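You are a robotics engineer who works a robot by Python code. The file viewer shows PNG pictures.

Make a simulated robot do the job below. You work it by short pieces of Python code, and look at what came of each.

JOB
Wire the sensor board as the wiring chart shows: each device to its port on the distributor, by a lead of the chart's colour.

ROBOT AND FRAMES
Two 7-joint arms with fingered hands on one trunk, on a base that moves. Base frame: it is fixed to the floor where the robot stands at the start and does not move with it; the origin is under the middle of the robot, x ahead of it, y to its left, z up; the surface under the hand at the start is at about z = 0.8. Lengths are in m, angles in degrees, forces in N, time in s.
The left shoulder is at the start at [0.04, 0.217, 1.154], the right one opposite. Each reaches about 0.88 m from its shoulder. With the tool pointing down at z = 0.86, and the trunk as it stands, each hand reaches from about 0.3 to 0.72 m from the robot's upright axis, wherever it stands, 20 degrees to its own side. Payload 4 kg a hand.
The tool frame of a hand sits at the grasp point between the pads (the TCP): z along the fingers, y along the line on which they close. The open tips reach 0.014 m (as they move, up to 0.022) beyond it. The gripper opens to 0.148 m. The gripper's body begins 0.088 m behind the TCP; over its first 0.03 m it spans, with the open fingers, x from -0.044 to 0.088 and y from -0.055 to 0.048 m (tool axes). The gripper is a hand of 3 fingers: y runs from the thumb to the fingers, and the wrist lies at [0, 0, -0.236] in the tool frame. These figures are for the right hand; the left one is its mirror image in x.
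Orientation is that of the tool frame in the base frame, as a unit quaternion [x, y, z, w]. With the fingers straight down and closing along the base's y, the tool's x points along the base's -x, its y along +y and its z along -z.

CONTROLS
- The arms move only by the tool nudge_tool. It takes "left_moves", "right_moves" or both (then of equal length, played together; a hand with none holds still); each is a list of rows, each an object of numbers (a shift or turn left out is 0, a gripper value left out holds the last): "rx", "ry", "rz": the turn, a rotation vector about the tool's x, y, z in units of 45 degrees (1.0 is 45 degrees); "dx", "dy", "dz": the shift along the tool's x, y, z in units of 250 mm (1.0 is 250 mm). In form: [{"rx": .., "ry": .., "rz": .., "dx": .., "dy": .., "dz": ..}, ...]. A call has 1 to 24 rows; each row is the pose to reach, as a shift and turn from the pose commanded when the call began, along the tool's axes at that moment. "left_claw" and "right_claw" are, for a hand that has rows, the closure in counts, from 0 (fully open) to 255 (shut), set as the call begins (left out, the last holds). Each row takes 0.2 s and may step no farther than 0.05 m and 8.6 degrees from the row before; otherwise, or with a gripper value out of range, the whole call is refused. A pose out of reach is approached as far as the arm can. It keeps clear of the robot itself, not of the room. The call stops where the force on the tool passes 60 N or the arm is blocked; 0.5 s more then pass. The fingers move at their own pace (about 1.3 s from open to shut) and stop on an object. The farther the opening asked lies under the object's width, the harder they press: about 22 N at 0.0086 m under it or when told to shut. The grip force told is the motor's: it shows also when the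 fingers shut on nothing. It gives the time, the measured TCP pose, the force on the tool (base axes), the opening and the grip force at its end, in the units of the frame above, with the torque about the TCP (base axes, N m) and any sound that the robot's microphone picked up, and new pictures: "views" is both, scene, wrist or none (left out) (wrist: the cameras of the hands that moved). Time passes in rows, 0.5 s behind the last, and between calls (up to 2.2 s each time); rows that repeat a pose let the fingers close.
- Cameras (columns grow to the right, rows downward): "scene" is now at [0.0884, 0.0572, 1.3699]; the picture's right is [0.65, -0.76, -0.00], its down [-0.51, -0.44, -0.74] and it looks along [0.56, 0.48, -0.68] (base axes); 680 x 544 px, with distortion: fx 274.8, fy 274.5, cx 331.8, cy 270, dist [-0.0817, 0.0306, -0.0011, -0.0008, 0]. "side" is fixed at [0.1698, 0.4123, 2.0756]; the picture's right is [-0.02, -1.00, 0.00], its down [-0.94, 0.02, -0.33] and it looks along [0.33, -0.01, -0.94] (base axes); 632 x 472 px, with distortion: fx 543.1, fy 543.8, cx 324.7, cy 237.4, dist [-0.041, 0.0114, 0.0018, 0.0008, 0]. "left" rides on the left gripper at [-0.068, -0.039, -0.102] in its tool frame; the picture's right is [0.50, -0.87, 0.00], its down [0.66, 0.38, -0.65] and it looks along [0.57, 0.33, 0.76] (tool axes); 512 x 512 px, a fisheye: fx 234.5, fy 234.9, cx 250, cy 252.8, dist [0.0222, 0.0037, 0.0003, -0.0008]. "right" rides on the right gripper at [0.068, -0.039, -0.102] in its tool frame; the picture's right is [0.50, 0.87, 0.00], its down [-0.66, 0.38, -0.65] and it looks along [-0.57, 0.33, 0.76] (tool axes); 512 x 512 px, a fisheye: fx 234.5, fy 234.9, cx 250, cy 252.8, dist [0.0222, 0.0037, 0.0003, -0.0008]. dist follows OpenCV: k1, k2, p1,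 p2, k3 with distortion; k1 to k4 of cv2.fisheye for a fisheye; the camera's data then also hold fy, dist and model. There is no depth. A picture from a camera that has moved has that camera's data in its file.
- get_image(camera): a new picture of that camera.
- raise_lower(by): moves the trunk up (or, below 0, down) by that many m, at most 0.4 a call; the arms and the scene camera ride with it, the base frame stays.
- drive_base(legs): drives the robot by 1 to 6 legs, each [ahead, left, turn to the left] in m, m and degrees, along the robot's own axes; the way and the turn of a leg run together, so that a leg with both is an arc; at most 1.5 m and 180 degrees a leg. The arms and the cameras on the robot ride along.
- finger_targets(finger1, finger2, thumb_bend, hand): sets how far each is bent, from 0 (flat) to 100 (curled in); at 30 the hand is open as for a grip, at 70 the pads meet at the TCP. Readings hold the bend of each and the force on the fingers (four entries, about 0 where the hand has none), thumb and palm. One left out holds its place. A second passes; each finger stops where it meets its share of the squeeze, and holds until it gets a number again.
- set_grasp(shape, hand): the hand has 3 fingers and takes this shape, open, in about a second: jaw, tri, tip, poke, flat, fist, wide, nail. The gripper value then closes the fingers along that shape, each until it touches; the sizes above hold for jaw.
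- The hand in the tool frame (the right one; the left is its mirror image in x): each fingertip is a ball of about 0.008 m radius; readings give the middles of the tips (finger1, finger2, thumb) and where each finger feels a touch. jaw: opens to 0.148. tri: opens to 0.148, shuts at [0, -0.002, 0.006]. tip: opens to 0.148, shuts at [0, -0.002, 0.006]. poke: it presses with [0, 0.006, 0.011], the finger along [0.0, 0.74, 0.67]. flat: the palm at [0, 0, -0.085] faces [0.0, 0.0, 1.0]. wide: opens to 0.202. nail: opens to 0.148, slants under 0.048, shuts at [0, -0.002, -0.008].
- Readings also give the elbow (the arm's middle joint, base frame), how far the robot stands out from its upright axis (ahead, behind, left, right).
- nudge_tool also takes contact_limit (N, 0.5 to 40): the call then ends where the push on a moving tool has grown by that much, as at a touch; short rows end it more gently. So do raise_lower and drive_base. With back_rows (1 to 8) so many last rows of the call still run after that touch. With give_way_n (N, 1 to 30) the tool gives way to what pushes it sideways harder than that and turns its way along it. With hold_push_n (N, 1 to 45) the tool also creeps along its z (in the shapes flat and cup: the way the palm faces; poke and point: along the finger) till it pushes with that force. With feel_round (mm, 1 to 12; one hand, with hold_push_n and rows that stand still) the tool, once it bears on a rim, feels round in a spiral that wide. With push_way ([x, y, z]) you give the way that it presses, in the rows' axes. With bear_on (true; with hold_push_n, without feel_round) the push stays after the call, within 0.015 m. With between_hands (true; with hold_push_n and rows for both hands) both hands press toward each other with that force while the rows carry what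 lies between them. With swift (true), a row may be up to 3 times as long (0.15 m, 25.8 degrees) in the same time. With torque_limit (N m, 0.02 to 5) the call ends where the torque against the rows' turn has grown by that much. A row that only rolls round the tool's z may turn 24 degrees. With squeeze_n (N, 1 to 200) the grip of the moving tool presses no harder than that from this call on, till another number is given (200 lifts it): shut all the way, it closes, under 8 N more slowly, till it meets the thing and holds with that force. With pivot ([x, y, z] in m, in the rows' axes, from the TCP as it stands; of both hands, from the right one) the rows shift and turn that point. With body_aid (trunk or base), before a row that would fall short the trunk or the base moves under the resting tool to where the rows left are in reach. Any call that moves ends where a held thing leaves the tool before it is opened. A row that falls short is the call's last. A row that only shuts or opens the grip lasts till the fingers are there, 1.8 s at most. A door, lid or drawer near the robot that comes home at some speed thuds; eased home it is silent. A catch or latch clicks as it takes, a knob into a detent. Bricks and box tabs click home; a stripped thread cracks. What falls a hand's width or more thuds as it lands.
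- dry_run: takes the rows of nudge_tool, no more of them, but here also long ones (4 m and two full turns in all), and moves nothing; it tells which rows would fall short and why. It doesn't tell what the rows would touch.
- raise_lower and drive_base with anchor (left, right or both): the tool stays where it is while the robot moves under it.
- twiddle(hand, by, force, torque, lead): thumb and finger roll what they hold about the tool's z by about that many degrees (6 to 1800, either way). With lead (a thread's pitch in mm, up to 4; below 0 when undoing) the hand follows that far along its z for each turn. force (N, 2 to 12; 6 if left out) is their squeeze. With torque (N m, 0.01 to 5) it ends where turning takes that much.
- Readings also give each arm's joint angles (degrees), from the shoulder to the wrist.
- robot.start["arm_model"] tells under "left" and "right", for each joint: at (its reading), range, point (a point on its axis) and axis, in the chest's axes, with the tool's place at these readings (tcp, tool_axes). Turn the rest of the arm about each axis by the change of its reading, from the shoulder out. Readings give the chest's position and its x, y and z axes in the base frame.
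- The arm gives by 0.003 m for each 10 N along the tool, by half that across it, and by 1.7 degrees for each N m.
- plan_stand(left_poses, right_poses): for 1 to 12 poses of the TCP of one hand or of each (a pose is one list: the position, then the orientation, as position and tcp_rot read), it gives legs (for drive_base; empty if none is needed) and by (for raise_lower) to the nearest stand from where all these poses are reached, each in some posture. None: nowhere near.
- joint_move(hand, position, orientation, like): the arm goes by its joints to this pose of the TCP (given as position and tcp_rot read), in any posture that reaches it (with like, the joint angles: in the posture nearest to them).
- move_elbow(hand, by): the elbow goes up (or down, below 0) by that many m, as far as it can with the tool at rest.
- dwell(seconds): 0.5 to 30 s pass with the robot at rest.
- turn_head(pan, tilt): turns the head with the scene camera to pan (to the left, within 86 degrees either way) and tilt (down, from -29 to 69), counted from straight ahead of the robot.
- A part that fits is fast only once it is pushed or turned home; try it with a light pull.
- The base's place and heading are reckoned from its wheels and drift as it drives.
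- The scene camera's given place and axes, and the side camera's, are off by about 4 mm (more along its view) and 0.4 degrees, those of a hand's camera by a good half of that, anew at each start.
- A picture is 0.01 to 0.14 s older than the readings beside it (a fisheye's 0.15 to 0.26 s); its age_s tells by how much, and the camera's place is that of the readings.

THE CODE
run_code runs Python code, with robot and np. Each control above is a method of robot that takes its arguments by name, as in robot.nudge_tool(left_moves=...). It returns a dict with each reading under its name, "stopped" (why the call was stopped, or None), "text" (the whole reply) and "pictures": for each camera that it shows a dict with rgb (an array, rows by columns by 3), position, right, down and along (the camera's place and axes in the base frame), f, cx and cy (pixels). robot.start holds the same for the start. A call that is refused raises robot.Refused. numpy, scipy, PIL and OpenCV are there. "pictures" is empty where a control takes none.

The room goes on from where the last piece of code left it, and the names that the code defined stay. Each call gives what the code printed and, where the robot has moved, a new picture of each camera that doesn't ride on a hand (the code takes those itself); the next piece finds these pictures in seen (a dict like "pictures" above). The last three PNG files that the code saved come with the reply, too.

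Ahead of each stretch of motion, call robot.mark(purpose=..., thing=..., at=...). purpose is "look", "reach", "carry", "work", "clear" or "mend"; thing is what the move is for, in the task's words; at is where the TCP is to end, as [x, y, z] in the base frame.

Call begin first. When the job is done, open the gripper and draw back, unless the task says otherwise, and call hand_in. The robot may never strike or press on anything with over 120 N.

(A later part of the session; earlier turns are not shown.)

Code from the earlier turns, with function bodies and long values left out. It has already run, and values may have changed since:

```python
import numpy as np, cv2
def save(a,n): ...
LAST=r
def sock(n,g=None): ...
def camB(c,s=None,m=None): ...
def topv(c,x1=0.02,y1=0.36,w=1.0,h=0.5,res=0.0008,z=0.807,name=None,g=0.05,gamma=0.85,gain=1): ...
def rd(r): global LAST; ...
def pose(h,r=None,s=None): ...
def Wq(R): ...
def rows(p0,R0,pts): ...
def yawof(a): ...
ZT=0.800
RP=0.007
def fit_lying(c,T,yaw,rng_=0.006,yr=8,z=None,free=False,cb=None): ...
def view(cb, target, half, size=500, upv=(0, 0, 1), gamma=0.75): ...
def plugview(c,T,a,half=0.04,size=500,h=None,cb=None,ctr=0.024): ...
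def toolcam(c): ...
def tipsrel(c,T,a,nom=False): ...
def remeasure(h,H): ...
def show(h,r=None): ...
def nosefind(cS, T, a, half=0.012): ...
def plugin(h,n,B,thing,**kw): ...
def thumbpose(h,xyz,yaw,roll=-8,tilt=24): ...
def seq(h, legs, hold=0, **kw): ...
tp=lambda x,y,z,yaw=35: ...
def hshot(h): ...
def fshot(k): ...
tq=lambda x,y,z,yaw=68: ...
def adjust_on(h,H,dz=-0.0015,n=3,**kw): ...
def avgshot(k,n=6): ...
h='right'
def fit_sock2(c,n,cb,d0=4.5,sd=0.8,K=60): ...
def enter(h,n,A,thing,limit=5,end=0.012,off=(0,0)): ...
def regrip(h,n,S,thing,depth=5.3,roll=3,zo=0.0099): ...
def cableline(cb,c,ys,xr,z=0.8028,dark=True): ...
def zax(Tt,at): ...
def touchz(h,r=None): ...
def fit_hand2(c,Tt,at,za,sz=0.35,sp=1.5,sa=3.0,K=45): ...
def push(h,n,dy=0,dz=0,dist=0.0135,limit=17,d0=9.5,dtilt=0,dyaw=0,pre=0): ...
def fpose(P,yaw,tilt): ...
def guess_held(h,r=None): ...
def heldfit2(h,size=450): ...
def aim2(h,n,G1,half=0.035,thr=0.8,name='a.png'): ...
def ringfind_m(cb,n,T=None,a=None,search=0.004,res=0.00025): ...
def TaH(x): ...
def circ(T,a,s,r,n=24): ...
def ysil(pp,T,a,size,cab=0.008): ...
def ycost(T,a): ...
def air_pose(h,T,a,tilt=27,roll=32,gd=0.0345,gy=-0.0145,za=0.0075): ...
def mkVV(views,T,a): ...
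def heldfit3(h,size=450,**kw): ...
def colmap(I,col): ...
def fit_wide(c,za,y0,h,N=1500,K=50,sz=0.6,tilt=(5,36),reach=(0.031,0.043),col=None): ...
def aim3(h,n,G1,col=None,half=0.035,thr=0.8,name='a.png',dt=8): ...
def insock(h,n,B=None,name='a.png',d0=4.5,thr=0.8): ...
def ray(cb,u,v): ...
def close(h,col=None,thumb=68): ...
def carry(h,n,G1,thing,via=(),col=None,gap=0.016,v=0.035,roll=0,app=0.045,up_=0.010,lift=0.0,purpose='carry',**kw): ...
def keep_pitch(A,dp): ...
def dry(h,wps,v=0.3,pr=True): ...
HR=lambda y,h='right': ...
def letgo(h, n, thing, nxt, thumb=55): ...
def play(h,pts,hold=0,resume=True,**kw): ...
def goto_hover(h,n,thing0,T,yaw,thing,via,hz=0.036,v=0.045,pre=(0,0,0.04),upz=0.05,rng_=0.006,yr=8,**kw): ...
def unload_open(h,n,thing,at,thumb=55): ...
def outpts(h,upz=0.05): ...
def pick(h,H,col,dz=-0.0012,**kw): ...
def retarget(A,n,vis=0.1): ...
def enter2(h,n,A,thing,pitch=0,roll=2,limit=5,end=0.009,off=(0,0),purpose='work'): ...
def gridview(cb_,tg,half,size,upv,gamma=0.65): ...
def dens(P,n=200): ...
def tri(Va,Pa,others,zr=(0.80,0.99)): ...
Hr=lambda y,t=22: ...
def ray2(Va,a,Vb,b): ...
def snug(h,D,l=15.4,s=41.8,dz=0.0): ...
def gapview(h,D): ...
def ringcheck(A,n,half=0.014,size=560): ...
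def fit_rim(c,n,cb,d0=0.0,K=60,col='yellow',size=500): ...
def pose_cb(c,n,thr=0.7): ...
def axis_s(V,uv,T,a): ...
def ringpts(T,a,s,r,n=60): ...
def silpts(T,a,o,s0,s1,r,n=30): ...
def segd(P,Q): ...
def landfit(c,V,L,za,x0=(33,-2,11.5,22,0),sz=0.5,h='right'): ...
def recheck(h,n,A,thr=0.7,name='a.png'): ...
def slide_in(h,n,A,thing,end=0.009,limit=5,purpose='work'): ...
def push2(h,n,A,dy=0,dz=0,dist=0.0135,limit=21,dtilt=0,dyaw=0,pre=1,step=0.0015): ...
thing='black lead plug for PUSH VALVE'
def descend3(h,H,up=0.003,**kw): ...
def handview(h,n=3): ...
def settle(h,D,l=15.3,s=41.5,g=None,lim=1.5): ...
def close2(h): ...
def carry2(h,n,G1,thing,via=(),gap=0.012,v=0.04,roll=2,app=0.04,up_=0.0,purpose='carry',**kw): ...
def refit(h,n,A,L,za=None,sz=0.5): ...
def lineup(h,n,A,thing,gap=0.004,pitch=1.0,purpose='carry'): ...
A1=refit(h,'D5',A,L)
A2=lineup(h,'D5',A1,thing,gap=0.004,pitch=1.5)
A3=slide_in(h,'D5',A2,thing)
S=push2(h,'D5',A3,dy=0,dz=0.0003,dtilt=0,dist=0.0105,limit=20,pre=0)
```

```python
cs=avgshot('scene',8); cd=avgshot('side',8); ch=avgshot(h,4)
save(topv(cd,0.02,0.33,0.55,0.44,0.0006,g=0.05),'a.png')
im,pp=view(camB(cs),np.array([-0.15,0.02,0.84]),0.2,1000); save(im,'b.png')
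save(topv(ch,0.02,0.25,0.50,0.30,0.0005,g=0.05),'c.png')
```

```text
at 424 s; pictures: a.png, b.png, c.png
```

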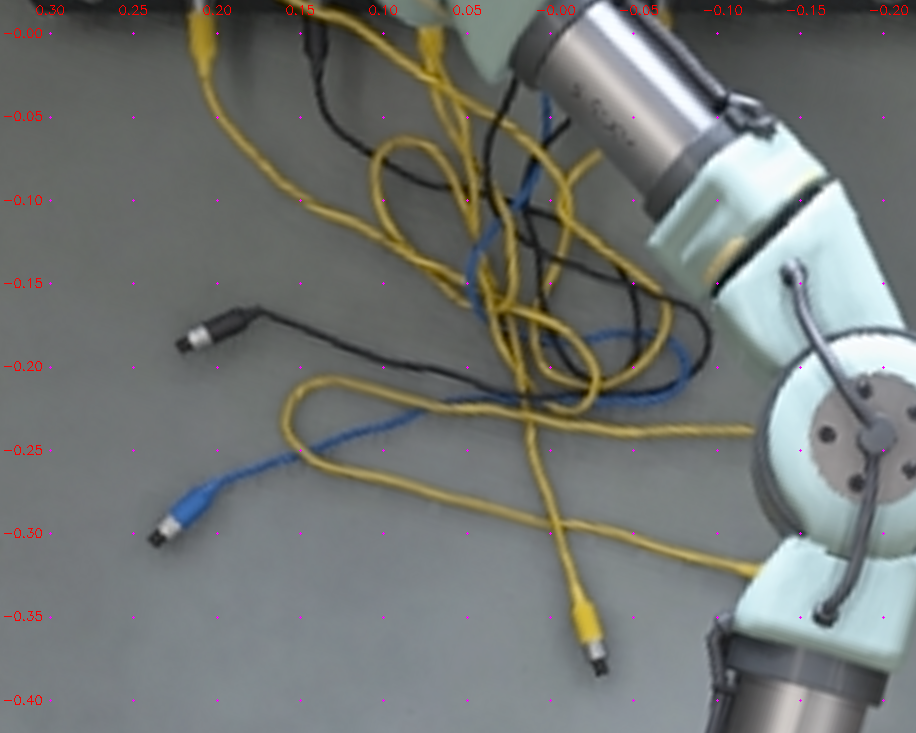

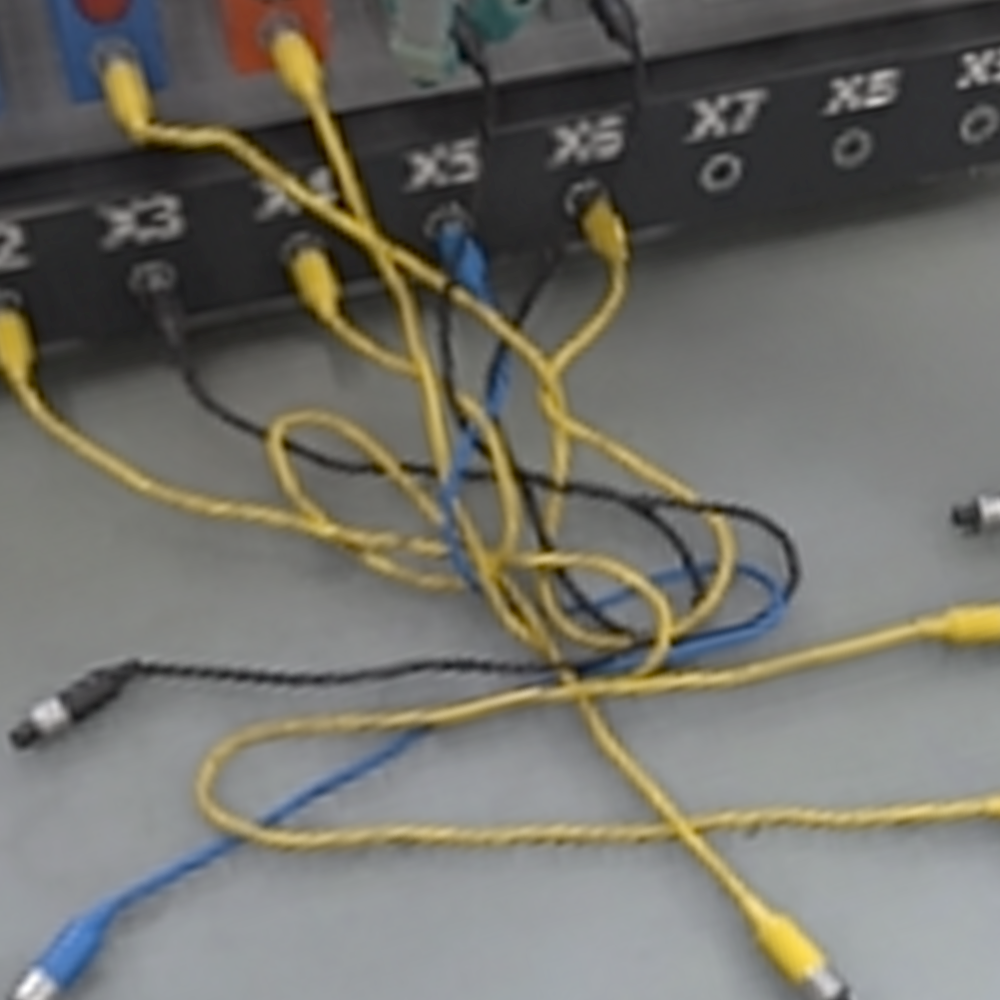

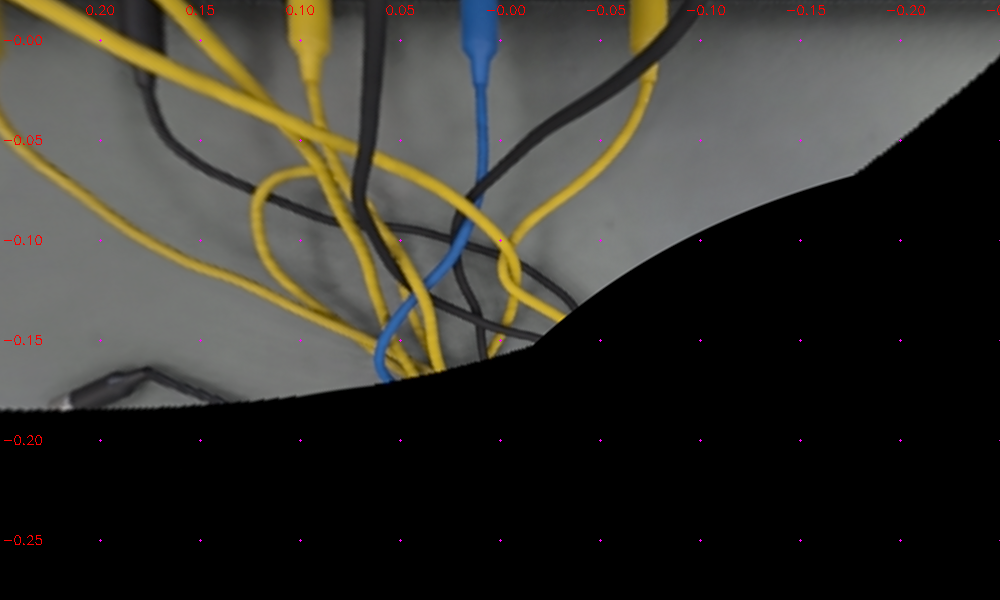

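```python
thing0=thing; thing='black lead plug for X8'; KW=dict(psi=4,gd=0.0345,gy=-0.014)
T=np.array([-0.188,0.224,0.807])
H=goto_hover(h,'D5',thing0,T,113,thing,via=[((-0.13,0.04,0.995),25)],pre=(-0.012,-0.005,0.04),upz=0.035,rng_=0.008,**KW)
```

```text
t 425.0 stop: - p [-0.0242  0.005   0.9815] F [-1.7 -1.8  1.3] q [95, 22, -89, 67, -134, 96, 107] | grip 19.1 [68.0, 70.0, 67.0] [10.1, 7.1, 0.0, 0.1, 20.4, 0.0] []
t 426.3 stop: - p [-0.0243  0.0059  0.9822] F [-0.4  1.6  0.1] q [95, 22, -89, 67, -133, 96, 107] | grip 0.8 [67.0, 69.0, 54.0] [0.5, 1.2, 0.0, 0.0, 0.1, 0.1] []
t 427.5 stop: stopped in row 4 (right hand): the held thing left the tool; the commanded  p [-0.0261  0.01    0.9872] F [-0.1  0.7 -0.2] q [96, 22, -89, 67, -133, 97, 107] | grip 0.0 [70.0, 69.0, 55.0] [0.1, 0.1, 0.0, 0.0, 0.0, 0.0] []
t 431.8 stop: - p [-0.1879  0.1841  0.8534] F [-0.4  0.  -0.1] q [82, 17, -90, 76, -102, 84, 12] | grip 0.1 [70.0, 69.0, 55.0] [0.0, 0.0, 0.0, 0.1, 0.0, 0.0] []
plug [-0.1848  0.2207  0.8071] yaw 114.5 pitch 0.0 s 2.72 []
at 432 s; pictures: scene, side, a.png
```

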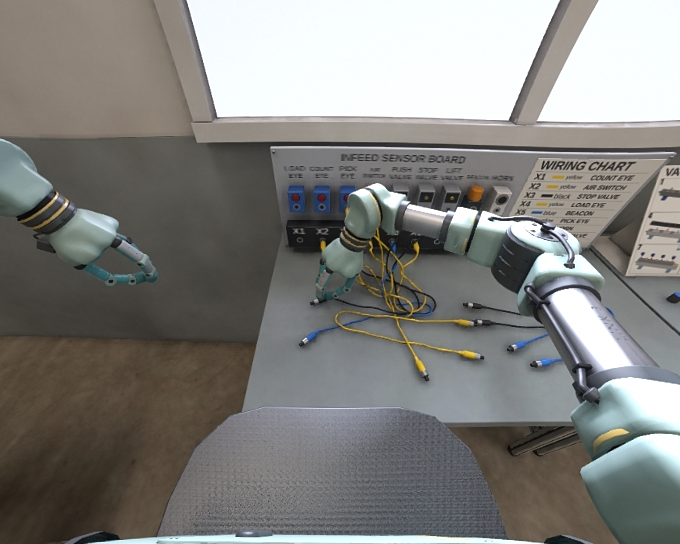

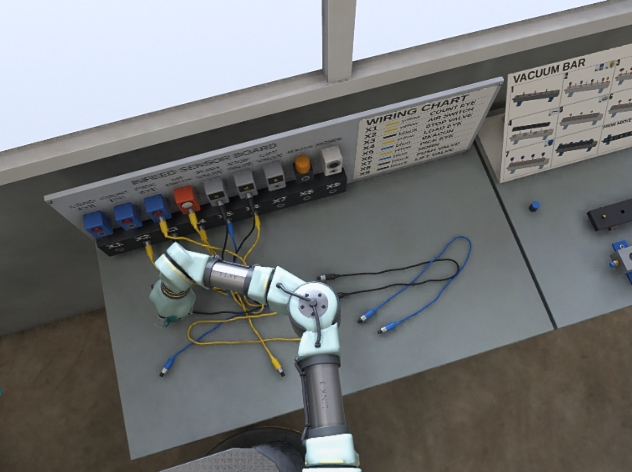

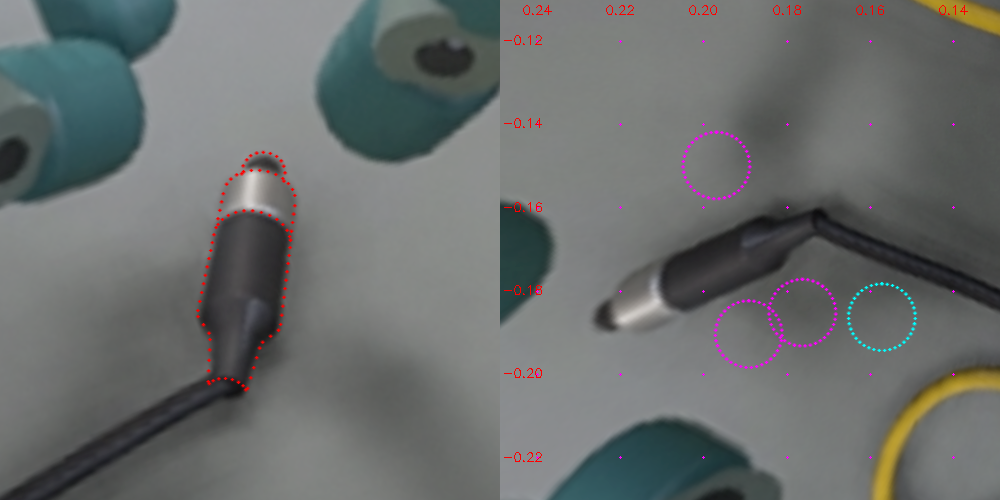

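```python
def pick4(h,H,KW,s=42.0,autoclose=True):
    D=descend3(h,H,up=0.0035,**KW); t=tipsrel(D['c'],D['T'],D['a'],True)
    if not(14.5<abs(t[0][1])<23 and 35<t[0][0]<47 and max(LAST[h+'_finger forces'])<0.5): print('CHECK');return D,None,None
    D=settle(h,D,s=s); t=tipsrel(D['c'],D['T'],D['a'],True); f=np.array(LAST[h+'_fingertips'])
    ok=14.0<abs(t[0][1])<16.6 and 13<abs(t[1][1])<16.2 and 38.5<t[0][0]<44 and t[0][2]<2.6 and max(LAST[h+'_finger forces'])<2.5 and abs(f[0][1]-f[1][1])<0.002 and LAST['stopped']
    if not(ok and autoclose): print('NOT CLOSED'); return D,None,None
    c,V=close2(h); return D,c,V
D,c,V=pick4(h,H,KW)
```

```text
t 433.2 stop: - p [-0.1827  0.1849  0.8206] F [0.3 0.  0.2] q [79, 16, -91, 71, -102, 82, 8] | grip 0.2 [70.0, 69.0, 55.0] [0.1, 0.0, 0.0, 0.0, 0.0, 0.0] []
plug [-0.1889  0.2242  0.8071] yaw 114.7 s 2.40, axial vs hover 4.9 tips s,l,u [[40.5, 16.4, 5.1], [26.7, 15.7, 11.4], [36.6, -24.3, 8.1]]
[[0.0072, 0.004, 0.006], [-0.0082, 0.0037, 0.0062], [-0.0004, -0.0355, 0.0061]] None
shift [ 1.7 -1.  -0. ] down to 6.9
t 435.0 stop: stopped in row 6 (right hand): the force on the tool changed by as much as  p [-0.1808  0.1819  0.8166] F [0.3 1.1 3. ] q [79, 16, -91, 70, -102, 82, 7] | grip 1.6 [70.0, 69.0, 55.0] [3.0, 0.0, 0.0, 0.0, 0.1, 0.0] []
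plug [-0.1867  0.2287  0.8071] yaw 112.9 s 2.30, axial vs hover 6.2 tips s,l,u [[45.0, 16.9, 1.1], [31.1, 16.6, 7.3], [39.7, -23.6, 4.2]]
[[0.0072, 0.004, 0.006], [-0.0082, 0.0037, 0.0062], [-0.0004, -0.0355, 0.0061]] [[0.0069, -0.0003, 0.0144], None, None]
NOT CLOSED
at 435 s; pictures: scene, side, a.png, b.png
```

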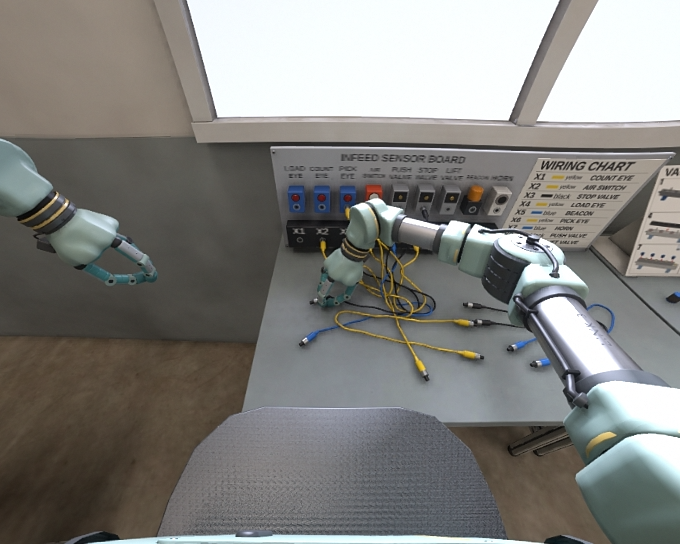

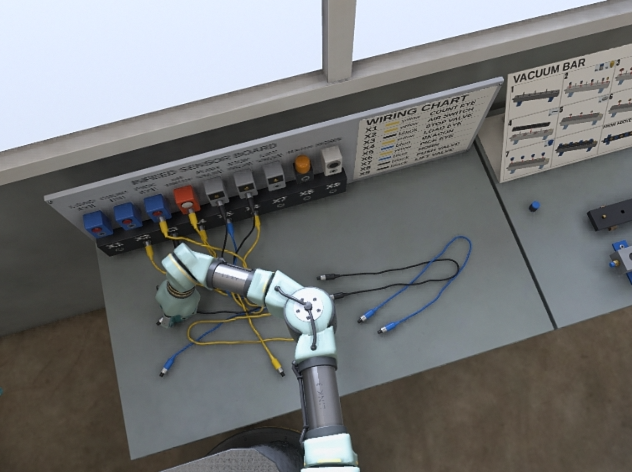

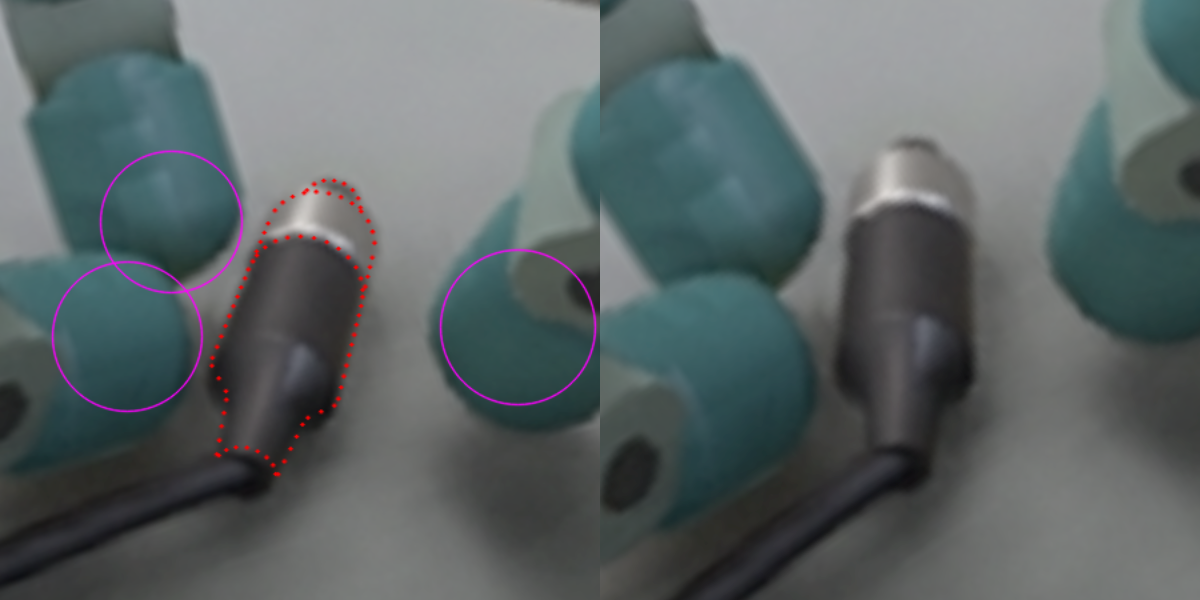

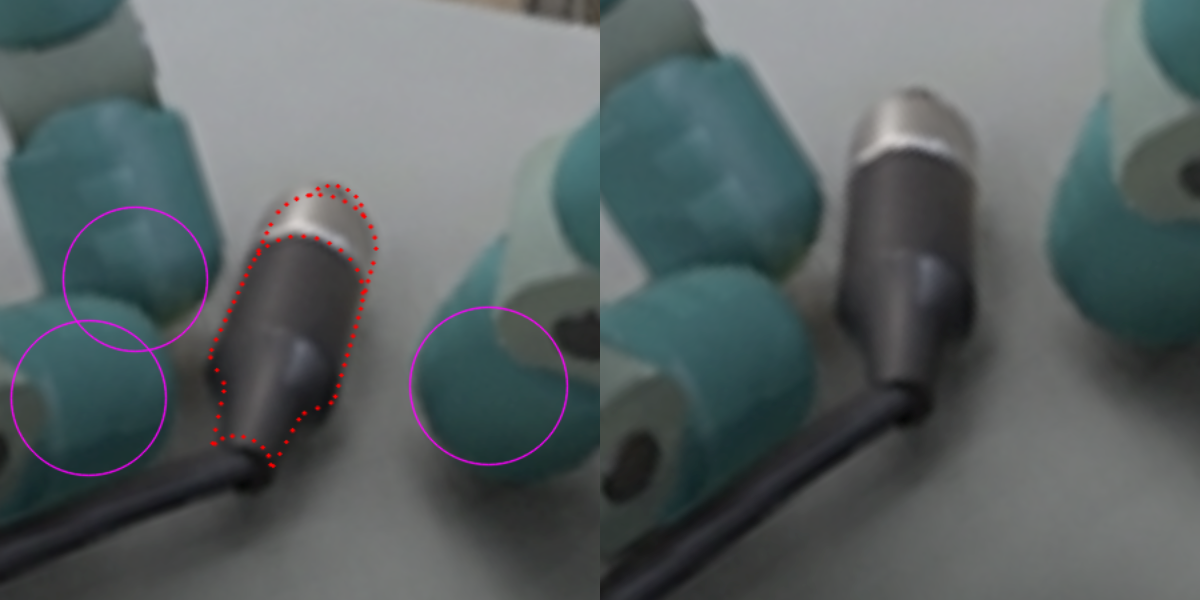

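```python
def shift(h,D,fwd,lat,dz=0.0,lift=0.0015):
    p0,R0=pose(h); a=D['a']; y=R0[:,1]*[1,1,0]; y/=np.linalg.norm(y); d=a*fwd*0.001-y*lat*0.001
    pts=([(p0+0.3*d+[0,0,lift],R0),(p0+d+[0,0,lift],R0)] if lift else [])+[(p0+d+[0,0,dz*0.001],R0)]
    rd(robot.nudge_tool(**{h+'_moves':rows(p0,R0,pts)})); show(h)
    D=remeasure(h,dict(D,T=D.get('Traw',D['T']))); print(LAST[h+'_fingertips'],LAST.get(h+'_touch')); save(gapview(h,D),'b.png'); return D
def remeasure(h,H,w=0.25):
    c=hshot(h); pc,Rc=toolcam(c); pr=pose(h)[0]; dz=0.5*(pc[2]-pr[2])
    T,a,s=fit_lying(c,H['T'],yawof(H['a']),0.005,4,z=ZT+RP+dz)
    e=(T-H['T'])@a; Tm=T-a*e*w
    print('plug',T,'yaw %.1f s %.2f, axial vs before %.1f'%(yawof(a),s,e*1000),'tips s,l,u',tipsrel(c,Tm,a,True))
    return dict(c=c,T=Tm,a=a,Traw=T,im=plugview(c,T,a,0.035,450,h))
D=shift(h,D,4.8,1.9,0.5)
```

```text
t 436.2 stop: - p [-0.1811  0.1881  0.8173] F [ 0.2 -0.5  0.6] q [79, 15, -91, 70, -102, 82, 7] | grip 0.1 [70.0, 69.0, 55.0] [0.0, 0.0, 0.0, 0.0, 0.0, 0.0] []
plug [-0.1863  0.2276  0.8072] yaw 114.0 s 2.21, axial vs before 2.5 tips s,l,u [[41.7, 15.6, 1.9], [27.8, 15.0, 8.2], [37.3, -25.1, 5.0]]
[[0.0051, 0.0039, 0.0074], [-0.0095, 0.0042, 0.0069], [-0.0004, -0.0355, 0.0061]] None
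at 436 s; pictures: scene, side, b.png
```

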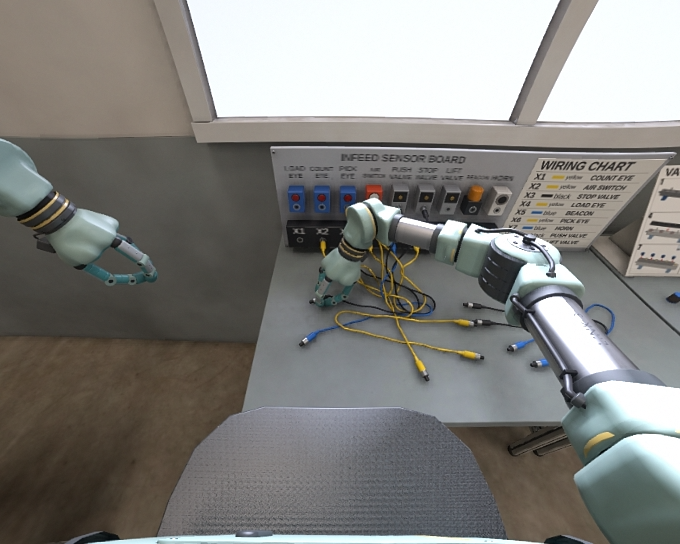

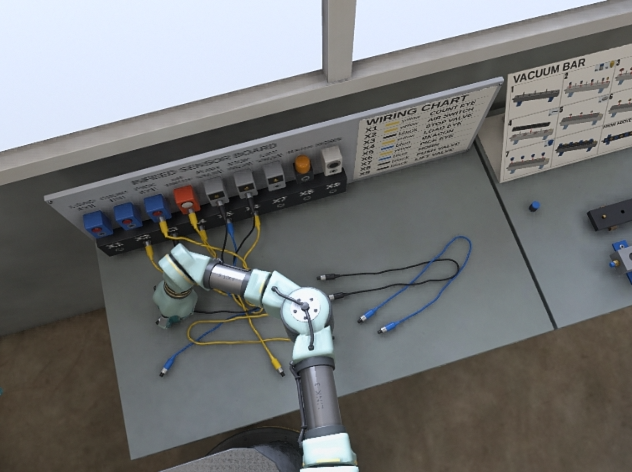

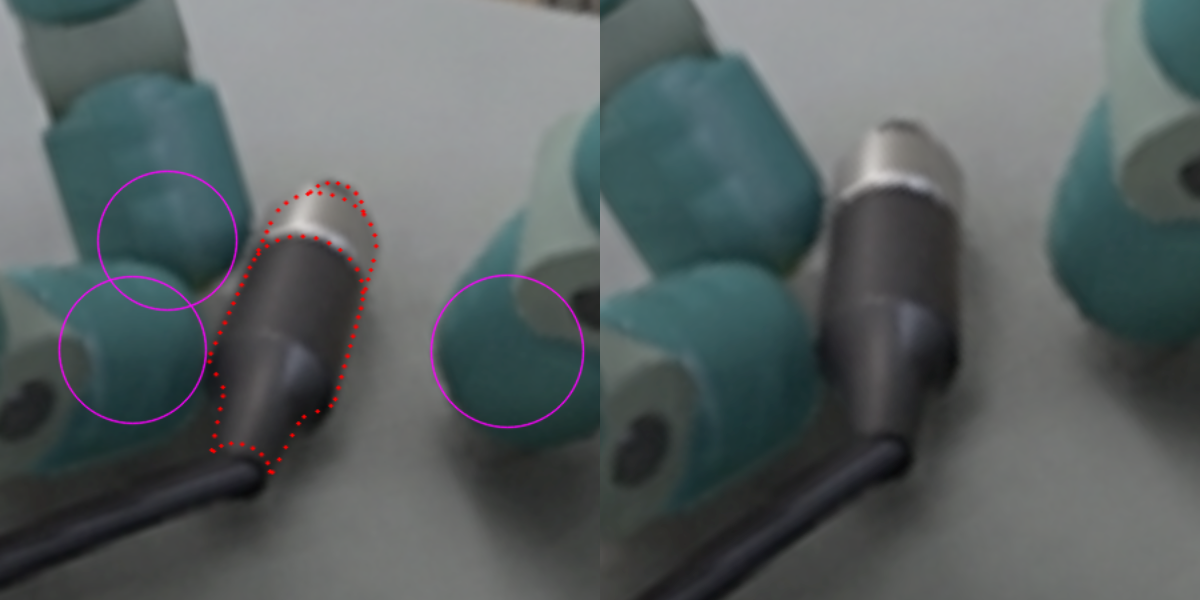

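```python
rd(robot.finger_targets(finger1=70,finger2=70,hand=h)); show(h); print(LAST[h+'_fingertips'],LAST.get(h+'_touch'))
D=remeasure(h,D); save(gapview(h,D),'b.png'); f=np.array(LAST[h+'_fingertips'])
if max(LAST[h+'_finger forces'])<2.2 and f[0][0]>0.0058: c,V=close2(h)
```

```text
t 437.3 stop: - p [-0.1808  0.188   0.8169] F [-0.  -0.1  0.1] q [79, 15, -91, 70, -102, 82, 7] | grip 0.0 [70.0, 69.0, 55.0] [0.1, 0.0, 0.0, 0.1, 0.0, 0.0] []
[[0.0074, 0.0045, 0.0062], [-0.0073, 0.004, 0.0068], [-0.0004, -0.0355, 0.0061]] None
plug [-0.1853  0.2284  0.8074] yaw 113.6 s 2.26, axial vs before 1.1 tips s,l,u [[42.8, 16.5, 1.7], [28.9, 16.0, 8.0], [38.1, -24.1, 4.8]]
t 438.7 stop: - p [-0.1797  0.1869  0.818 ] F [0.9 0.3 1.8] q [79, 15, -91, 70, -102, 82, 7] | grip 22.5 [68.0, 68.0, 68.0] [13.2, 9.7, 0.0, 0.1, 21.3, 0.0] []
[[0.0072, 0.0094, 0.0079], [-0.0078, 0.0089, 0.0071], [0.0004, -0.0159, 0.008]] [[0.0074, 0.005, 0.0081], [-0.0074, 0.0042, 0.0138], [0.0003, -0.01, 0.0084]] tz 0.0101
at 439 s; pictures: scene, side, b.png, a.png
```

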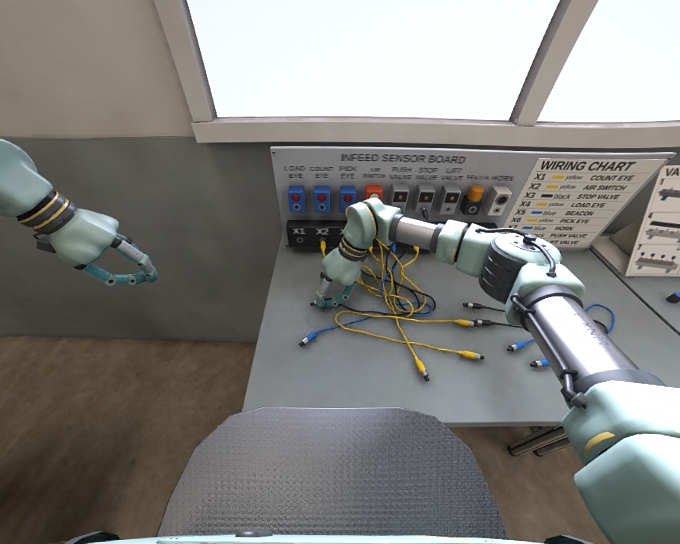

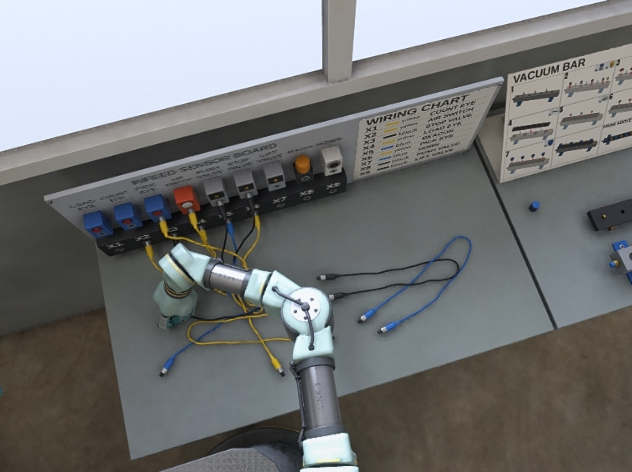

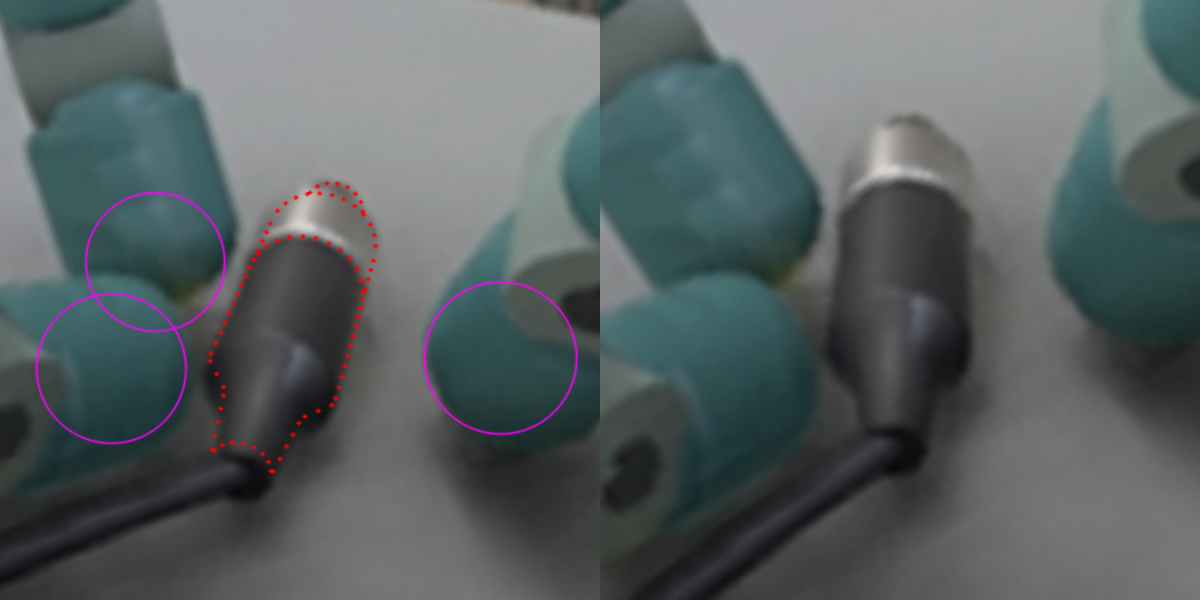

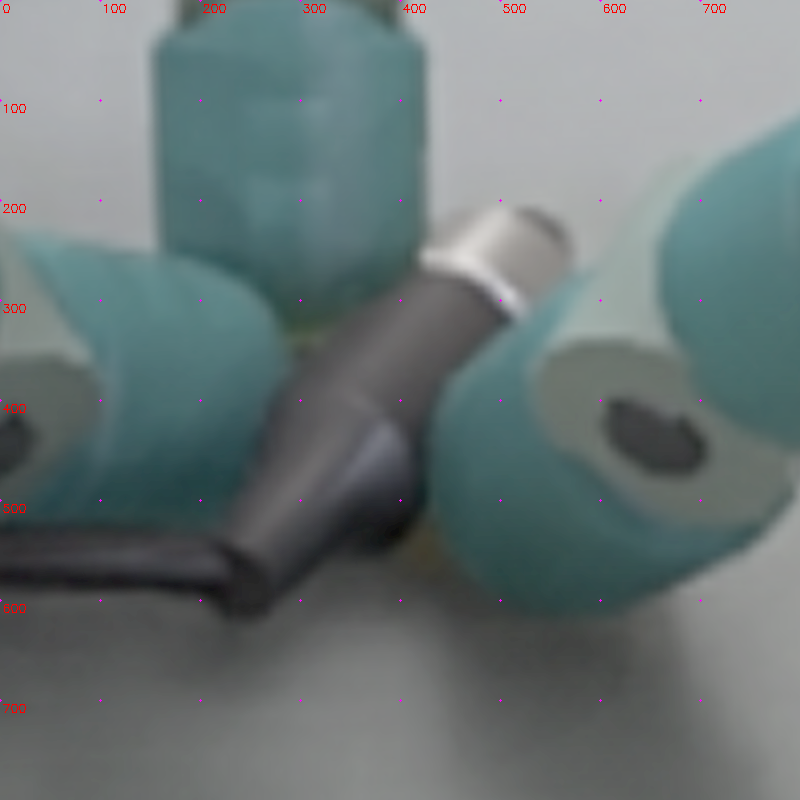

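```python
def gripfit(h,c,V,L,za=None):
    za=za or 0.0116+1.1*(touchz(h)-0.0097)
    Tt,at,im=landfit(c,V,L,za,x0=(33,-2,za*1000,24,0),h=h); p,R=toolcam(c); print('pitch %.1f'%np.degrees(np.arcsin((R@at)[2]))); save(im,'b.png')
    return dict(Tt=Tt,at=at,tz=touchz(h),c=c)
L=dict(boot=[(225,540),(250,560),(270,590),(255,616),(228,612)],bound=[(425,268),(450,272),(480,290),(508,317)],nose=[(522,209),(548,219),(568,245)],sh=[(335,392),(378,415),(408,465),(408,520),(380,552)])
G1=gripfit(h,c,V,L)
if abs(np.degrees(np.arcsin(G1['at'][2]))-24)<3:
    A=carry2(h,'X8',G1,thing,via=[((-0.205,0.16,0.875),90),((-0.21,-0.06,0.905),25),((-0.15,-0.18,0.89),0)],blend=0.04,up_=0.006)
```

```text
s0,y,za,tilt,yaw [33.8 -1.5 12.3 23.8  1.8] cost 3.2 sd [0.5 0.2 0.5 0.4 0.4] Tt [-30.9  -0.4  25.9] reach 38.7
pitch 0.5
t 443.3 stop: - p [-0.0535 -0.1944  0.8707] F [-1.5 -0.   0. ] q [80, 46, -83, 75, -135, 82, 100] | grip 21.1 [68.0, 68.0, 68.0] [11.6, 10.8, 0.1, 0.1, 21.2, 0.1] []
[[0.0072, 0.0094, 0.0079], [-0.0078, 0.0089, 0.0071], [0.0012, -0.0143, 0.007]] tz 0.0097 (was 0.0101)
['X7', 'X9', 'D9'] rms 0.38 [-0.0549 -0.1963  0.8707]
tip-socket [-16.2  -0.7  -1.6] yaw -0.0 pitch -0.2 read [-0.0535 -0.1944  0.8707] [[0.0071, 0.0044, 0.0079], [-0.0066, 0.0046, 0.0134], [-0.0001, -0.0095, 0.0078]]
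at 443 s; pictures: scene, side, b.png, a.png
```

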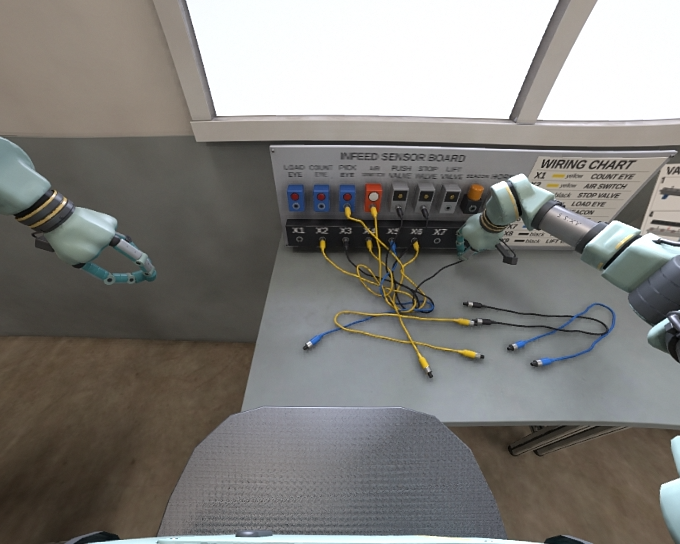

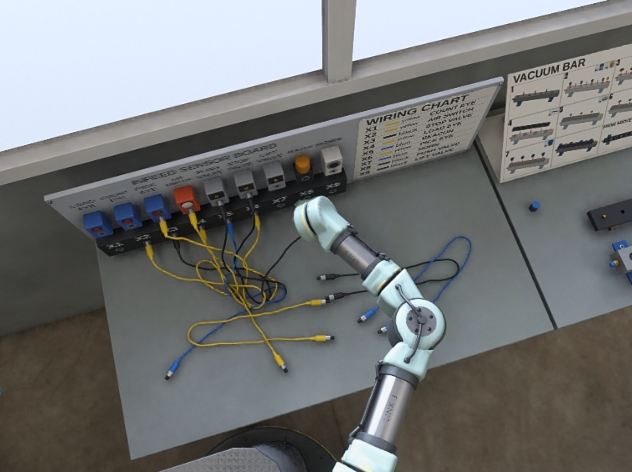

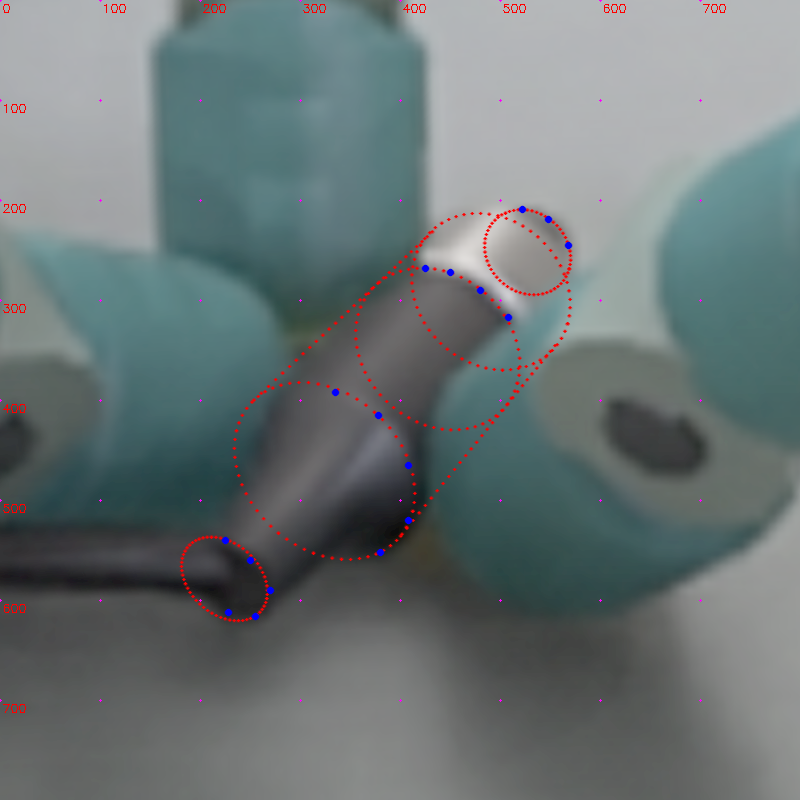

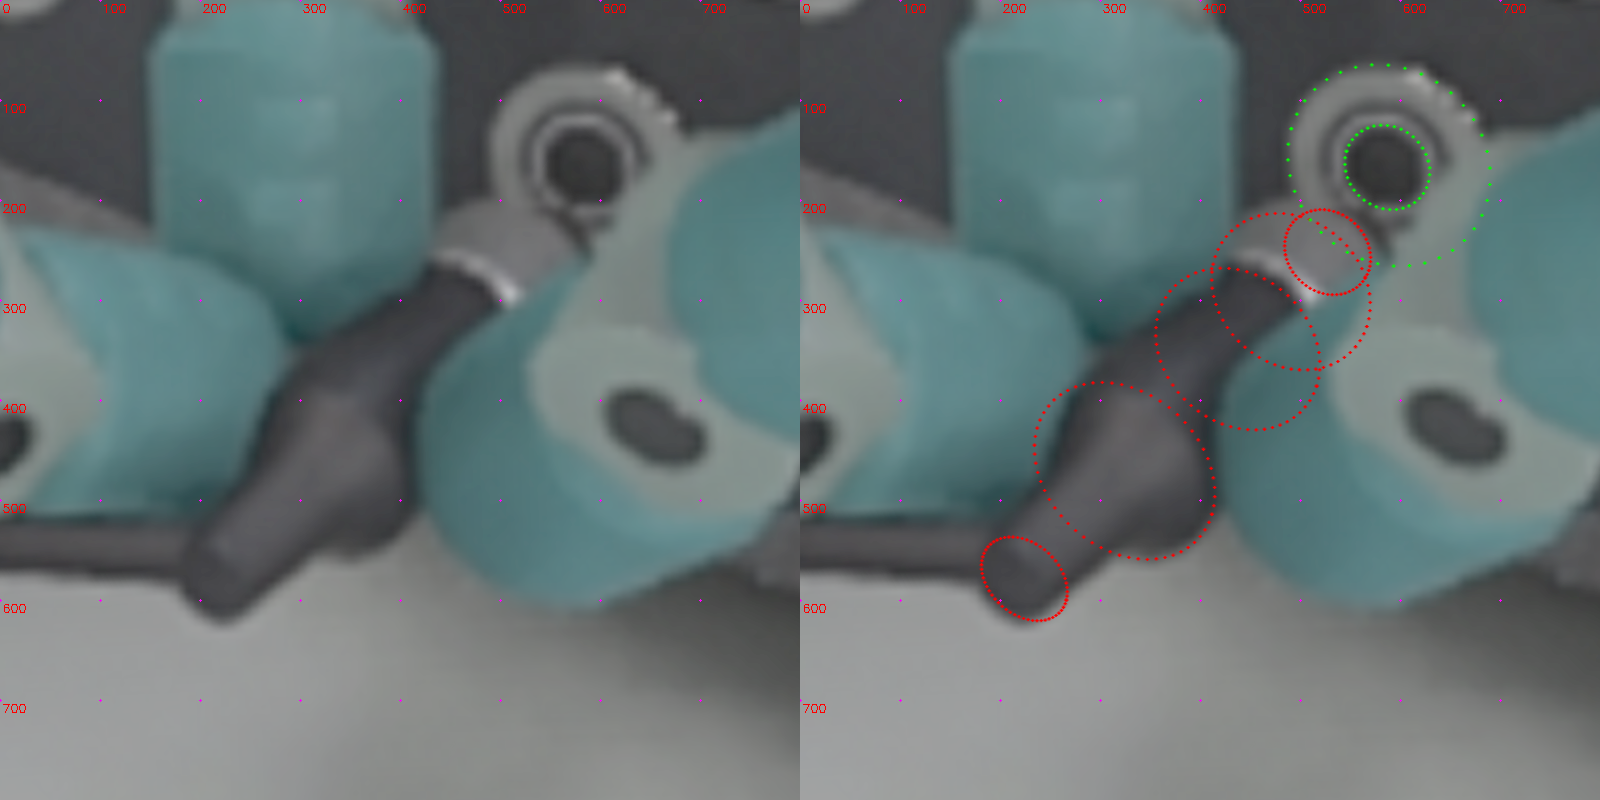

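```python
L=dict(boot=[(180,580),(190,605),(215,624),(245,615),(210,548)],bound=[(432,265),(455,266),(485,283),(508,307)],nut=[(480,200),(510,198),(545,215),(570,243)],nose=[(558,210),(578,228),(590,255)],sh=[(325,556),(355,558),(390,545),(410,518)])
A1=refit(h,'X8',A,L,za=0.0118)
tl=np.degrees(np.arcsin(A1['at'][2]))
if 18<tl<26: A2=lineup(h,'X8',A1,thing,gap=0.0045,pitch=min(2,max(0.5,23.5-tl)))
```

```text
s0,y,za,tilt,yaw [33.8 -1.8 11.7 21.2  0.1] cost 9.7 sd [0.4 0.2 0.5 0.4 0.4] Tt [-31.5  -1.7  23.9] reach 38.0
tip-socket [-16.5  -2.    0.4] yaw -1.7 pitch 2.5
move [12.   0.8 -0.1] turn 1.8 tilt 23.3
t 444.1 stop: - p [-0.0409 -0.1938  0.8711] F [0.3 0.3 0. ] q [81, 44, -83, 71, -133, 81, 96] | grip 21.8 [68.0, 68.0, 68.0] [11.6, 10.7, 0.0, 0.0, 21.2, 0.0] []
['X7', 'X9', 'D9'] rms 0.43 [-0.0416 -0.1945  0.8712]
tip-socket [-3.2  1.2  0.8] yaw 0.2 pitch 2.3 read [-0.0409 -0.1938  0.8711] [[0.0072, 0.0052, 0.0076], [-0.0077, 0.0039, 0.0135], [0.001, -0.0096, 0.0085]]
at 444 s; pictures: scene, side, b.png, a.png
```

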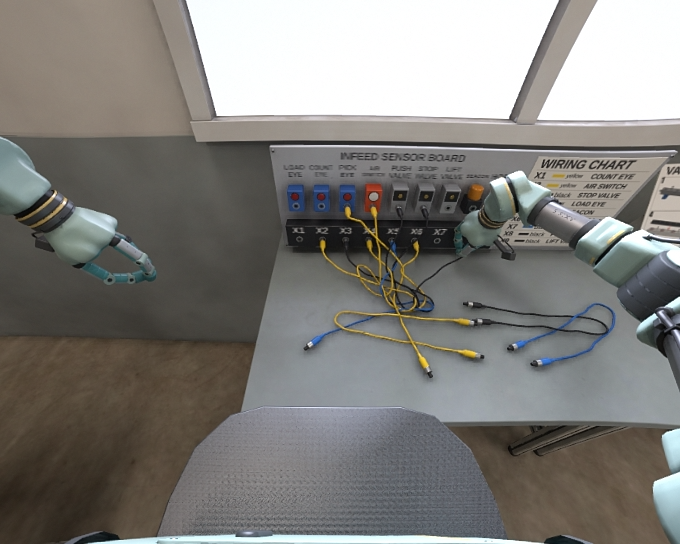

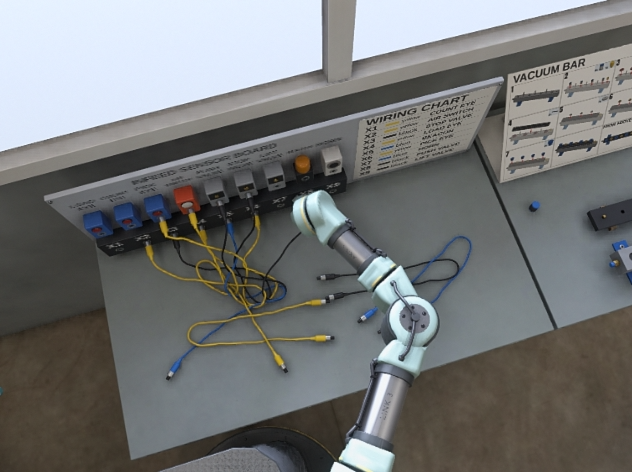

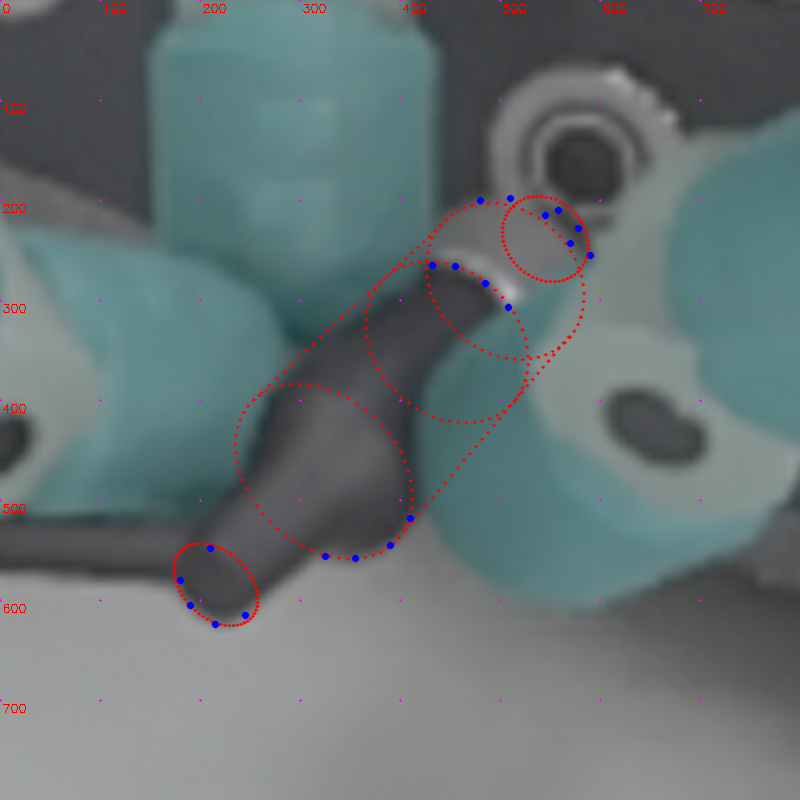

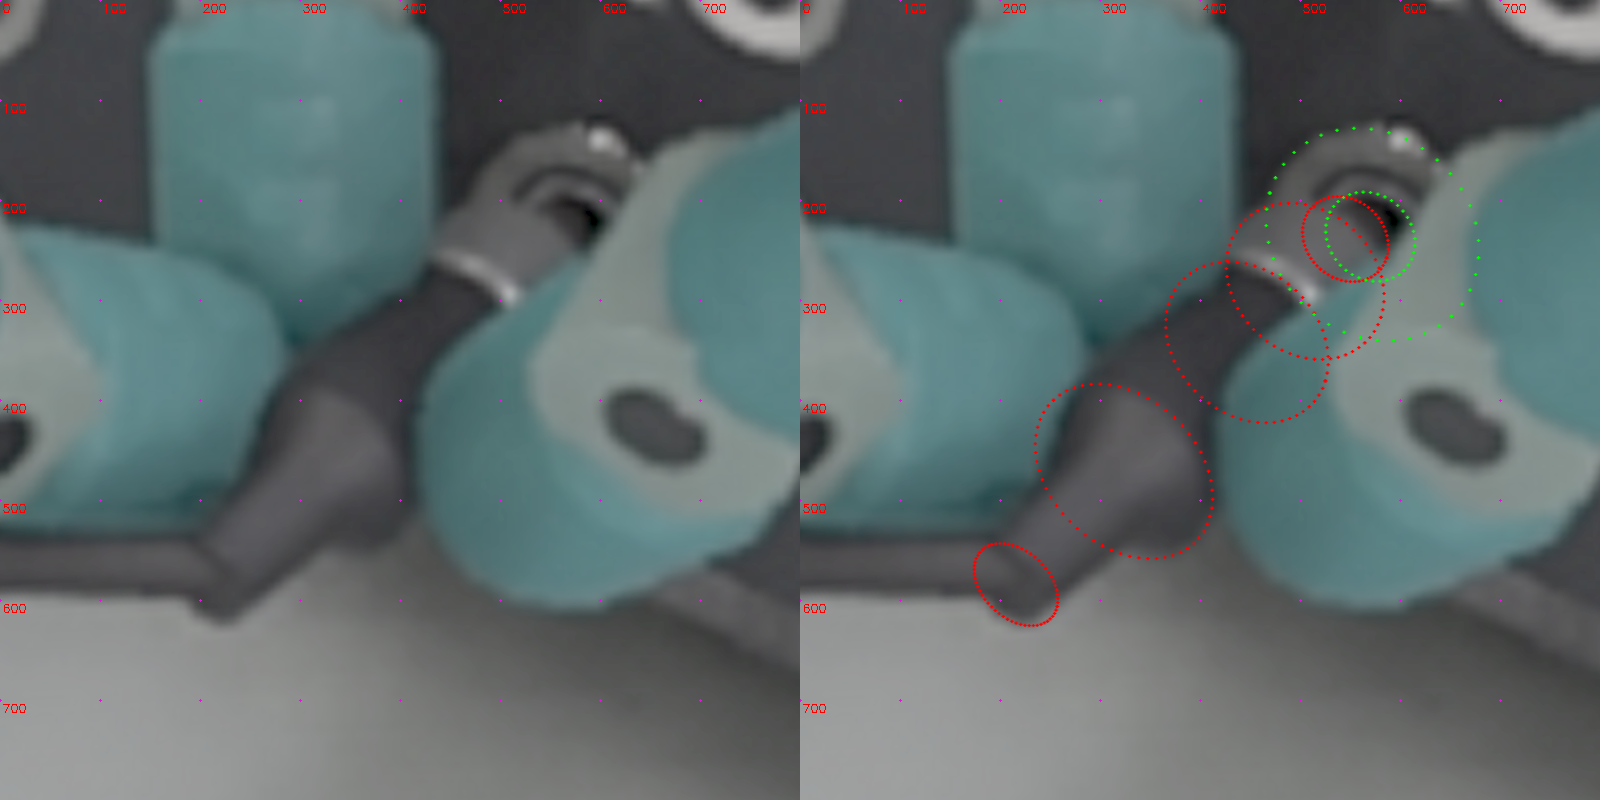

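```python
A2['T']=sock('X8')+np.array([-0.0032,0.001,0.0006])
A3=slide_in(h,'X8',A2,thing)
```

```text
t 446.3 stop: stopped in row 8 (right hand): the force on the tool changed by as much as  p [-0.0372 -0.1961  0.8712] F [-3.   0.3  0.2] q [81, 43, -83, 68, -132, 81, 95] | grip 22.9 [68.0, 68.0, 68.0] [11.7, 11.3, 0.0, 0.1, 21.9, 0.0] []
stopped in row 8 (right hand): the force on the tool changed by as much as was asked; the commanded pose now lies on the row's line, as far along as the tool got
['X7', 'X9', 'D9'] rms 0.48 [-0.0365 -0.1965  0.8718]
tip-socket [ 1.9 -0.9  1.2] yaw 0.0 pitch 2.1 read [-0.0372 -0.1961  0.8712] [[0.0065, 0.0049, 0.0077], [-0.0071, 0.0051, 0.0126], [0.0003, -0.0099, 0.0079]]
at 446 s; pictures: scene, side, a.png
```

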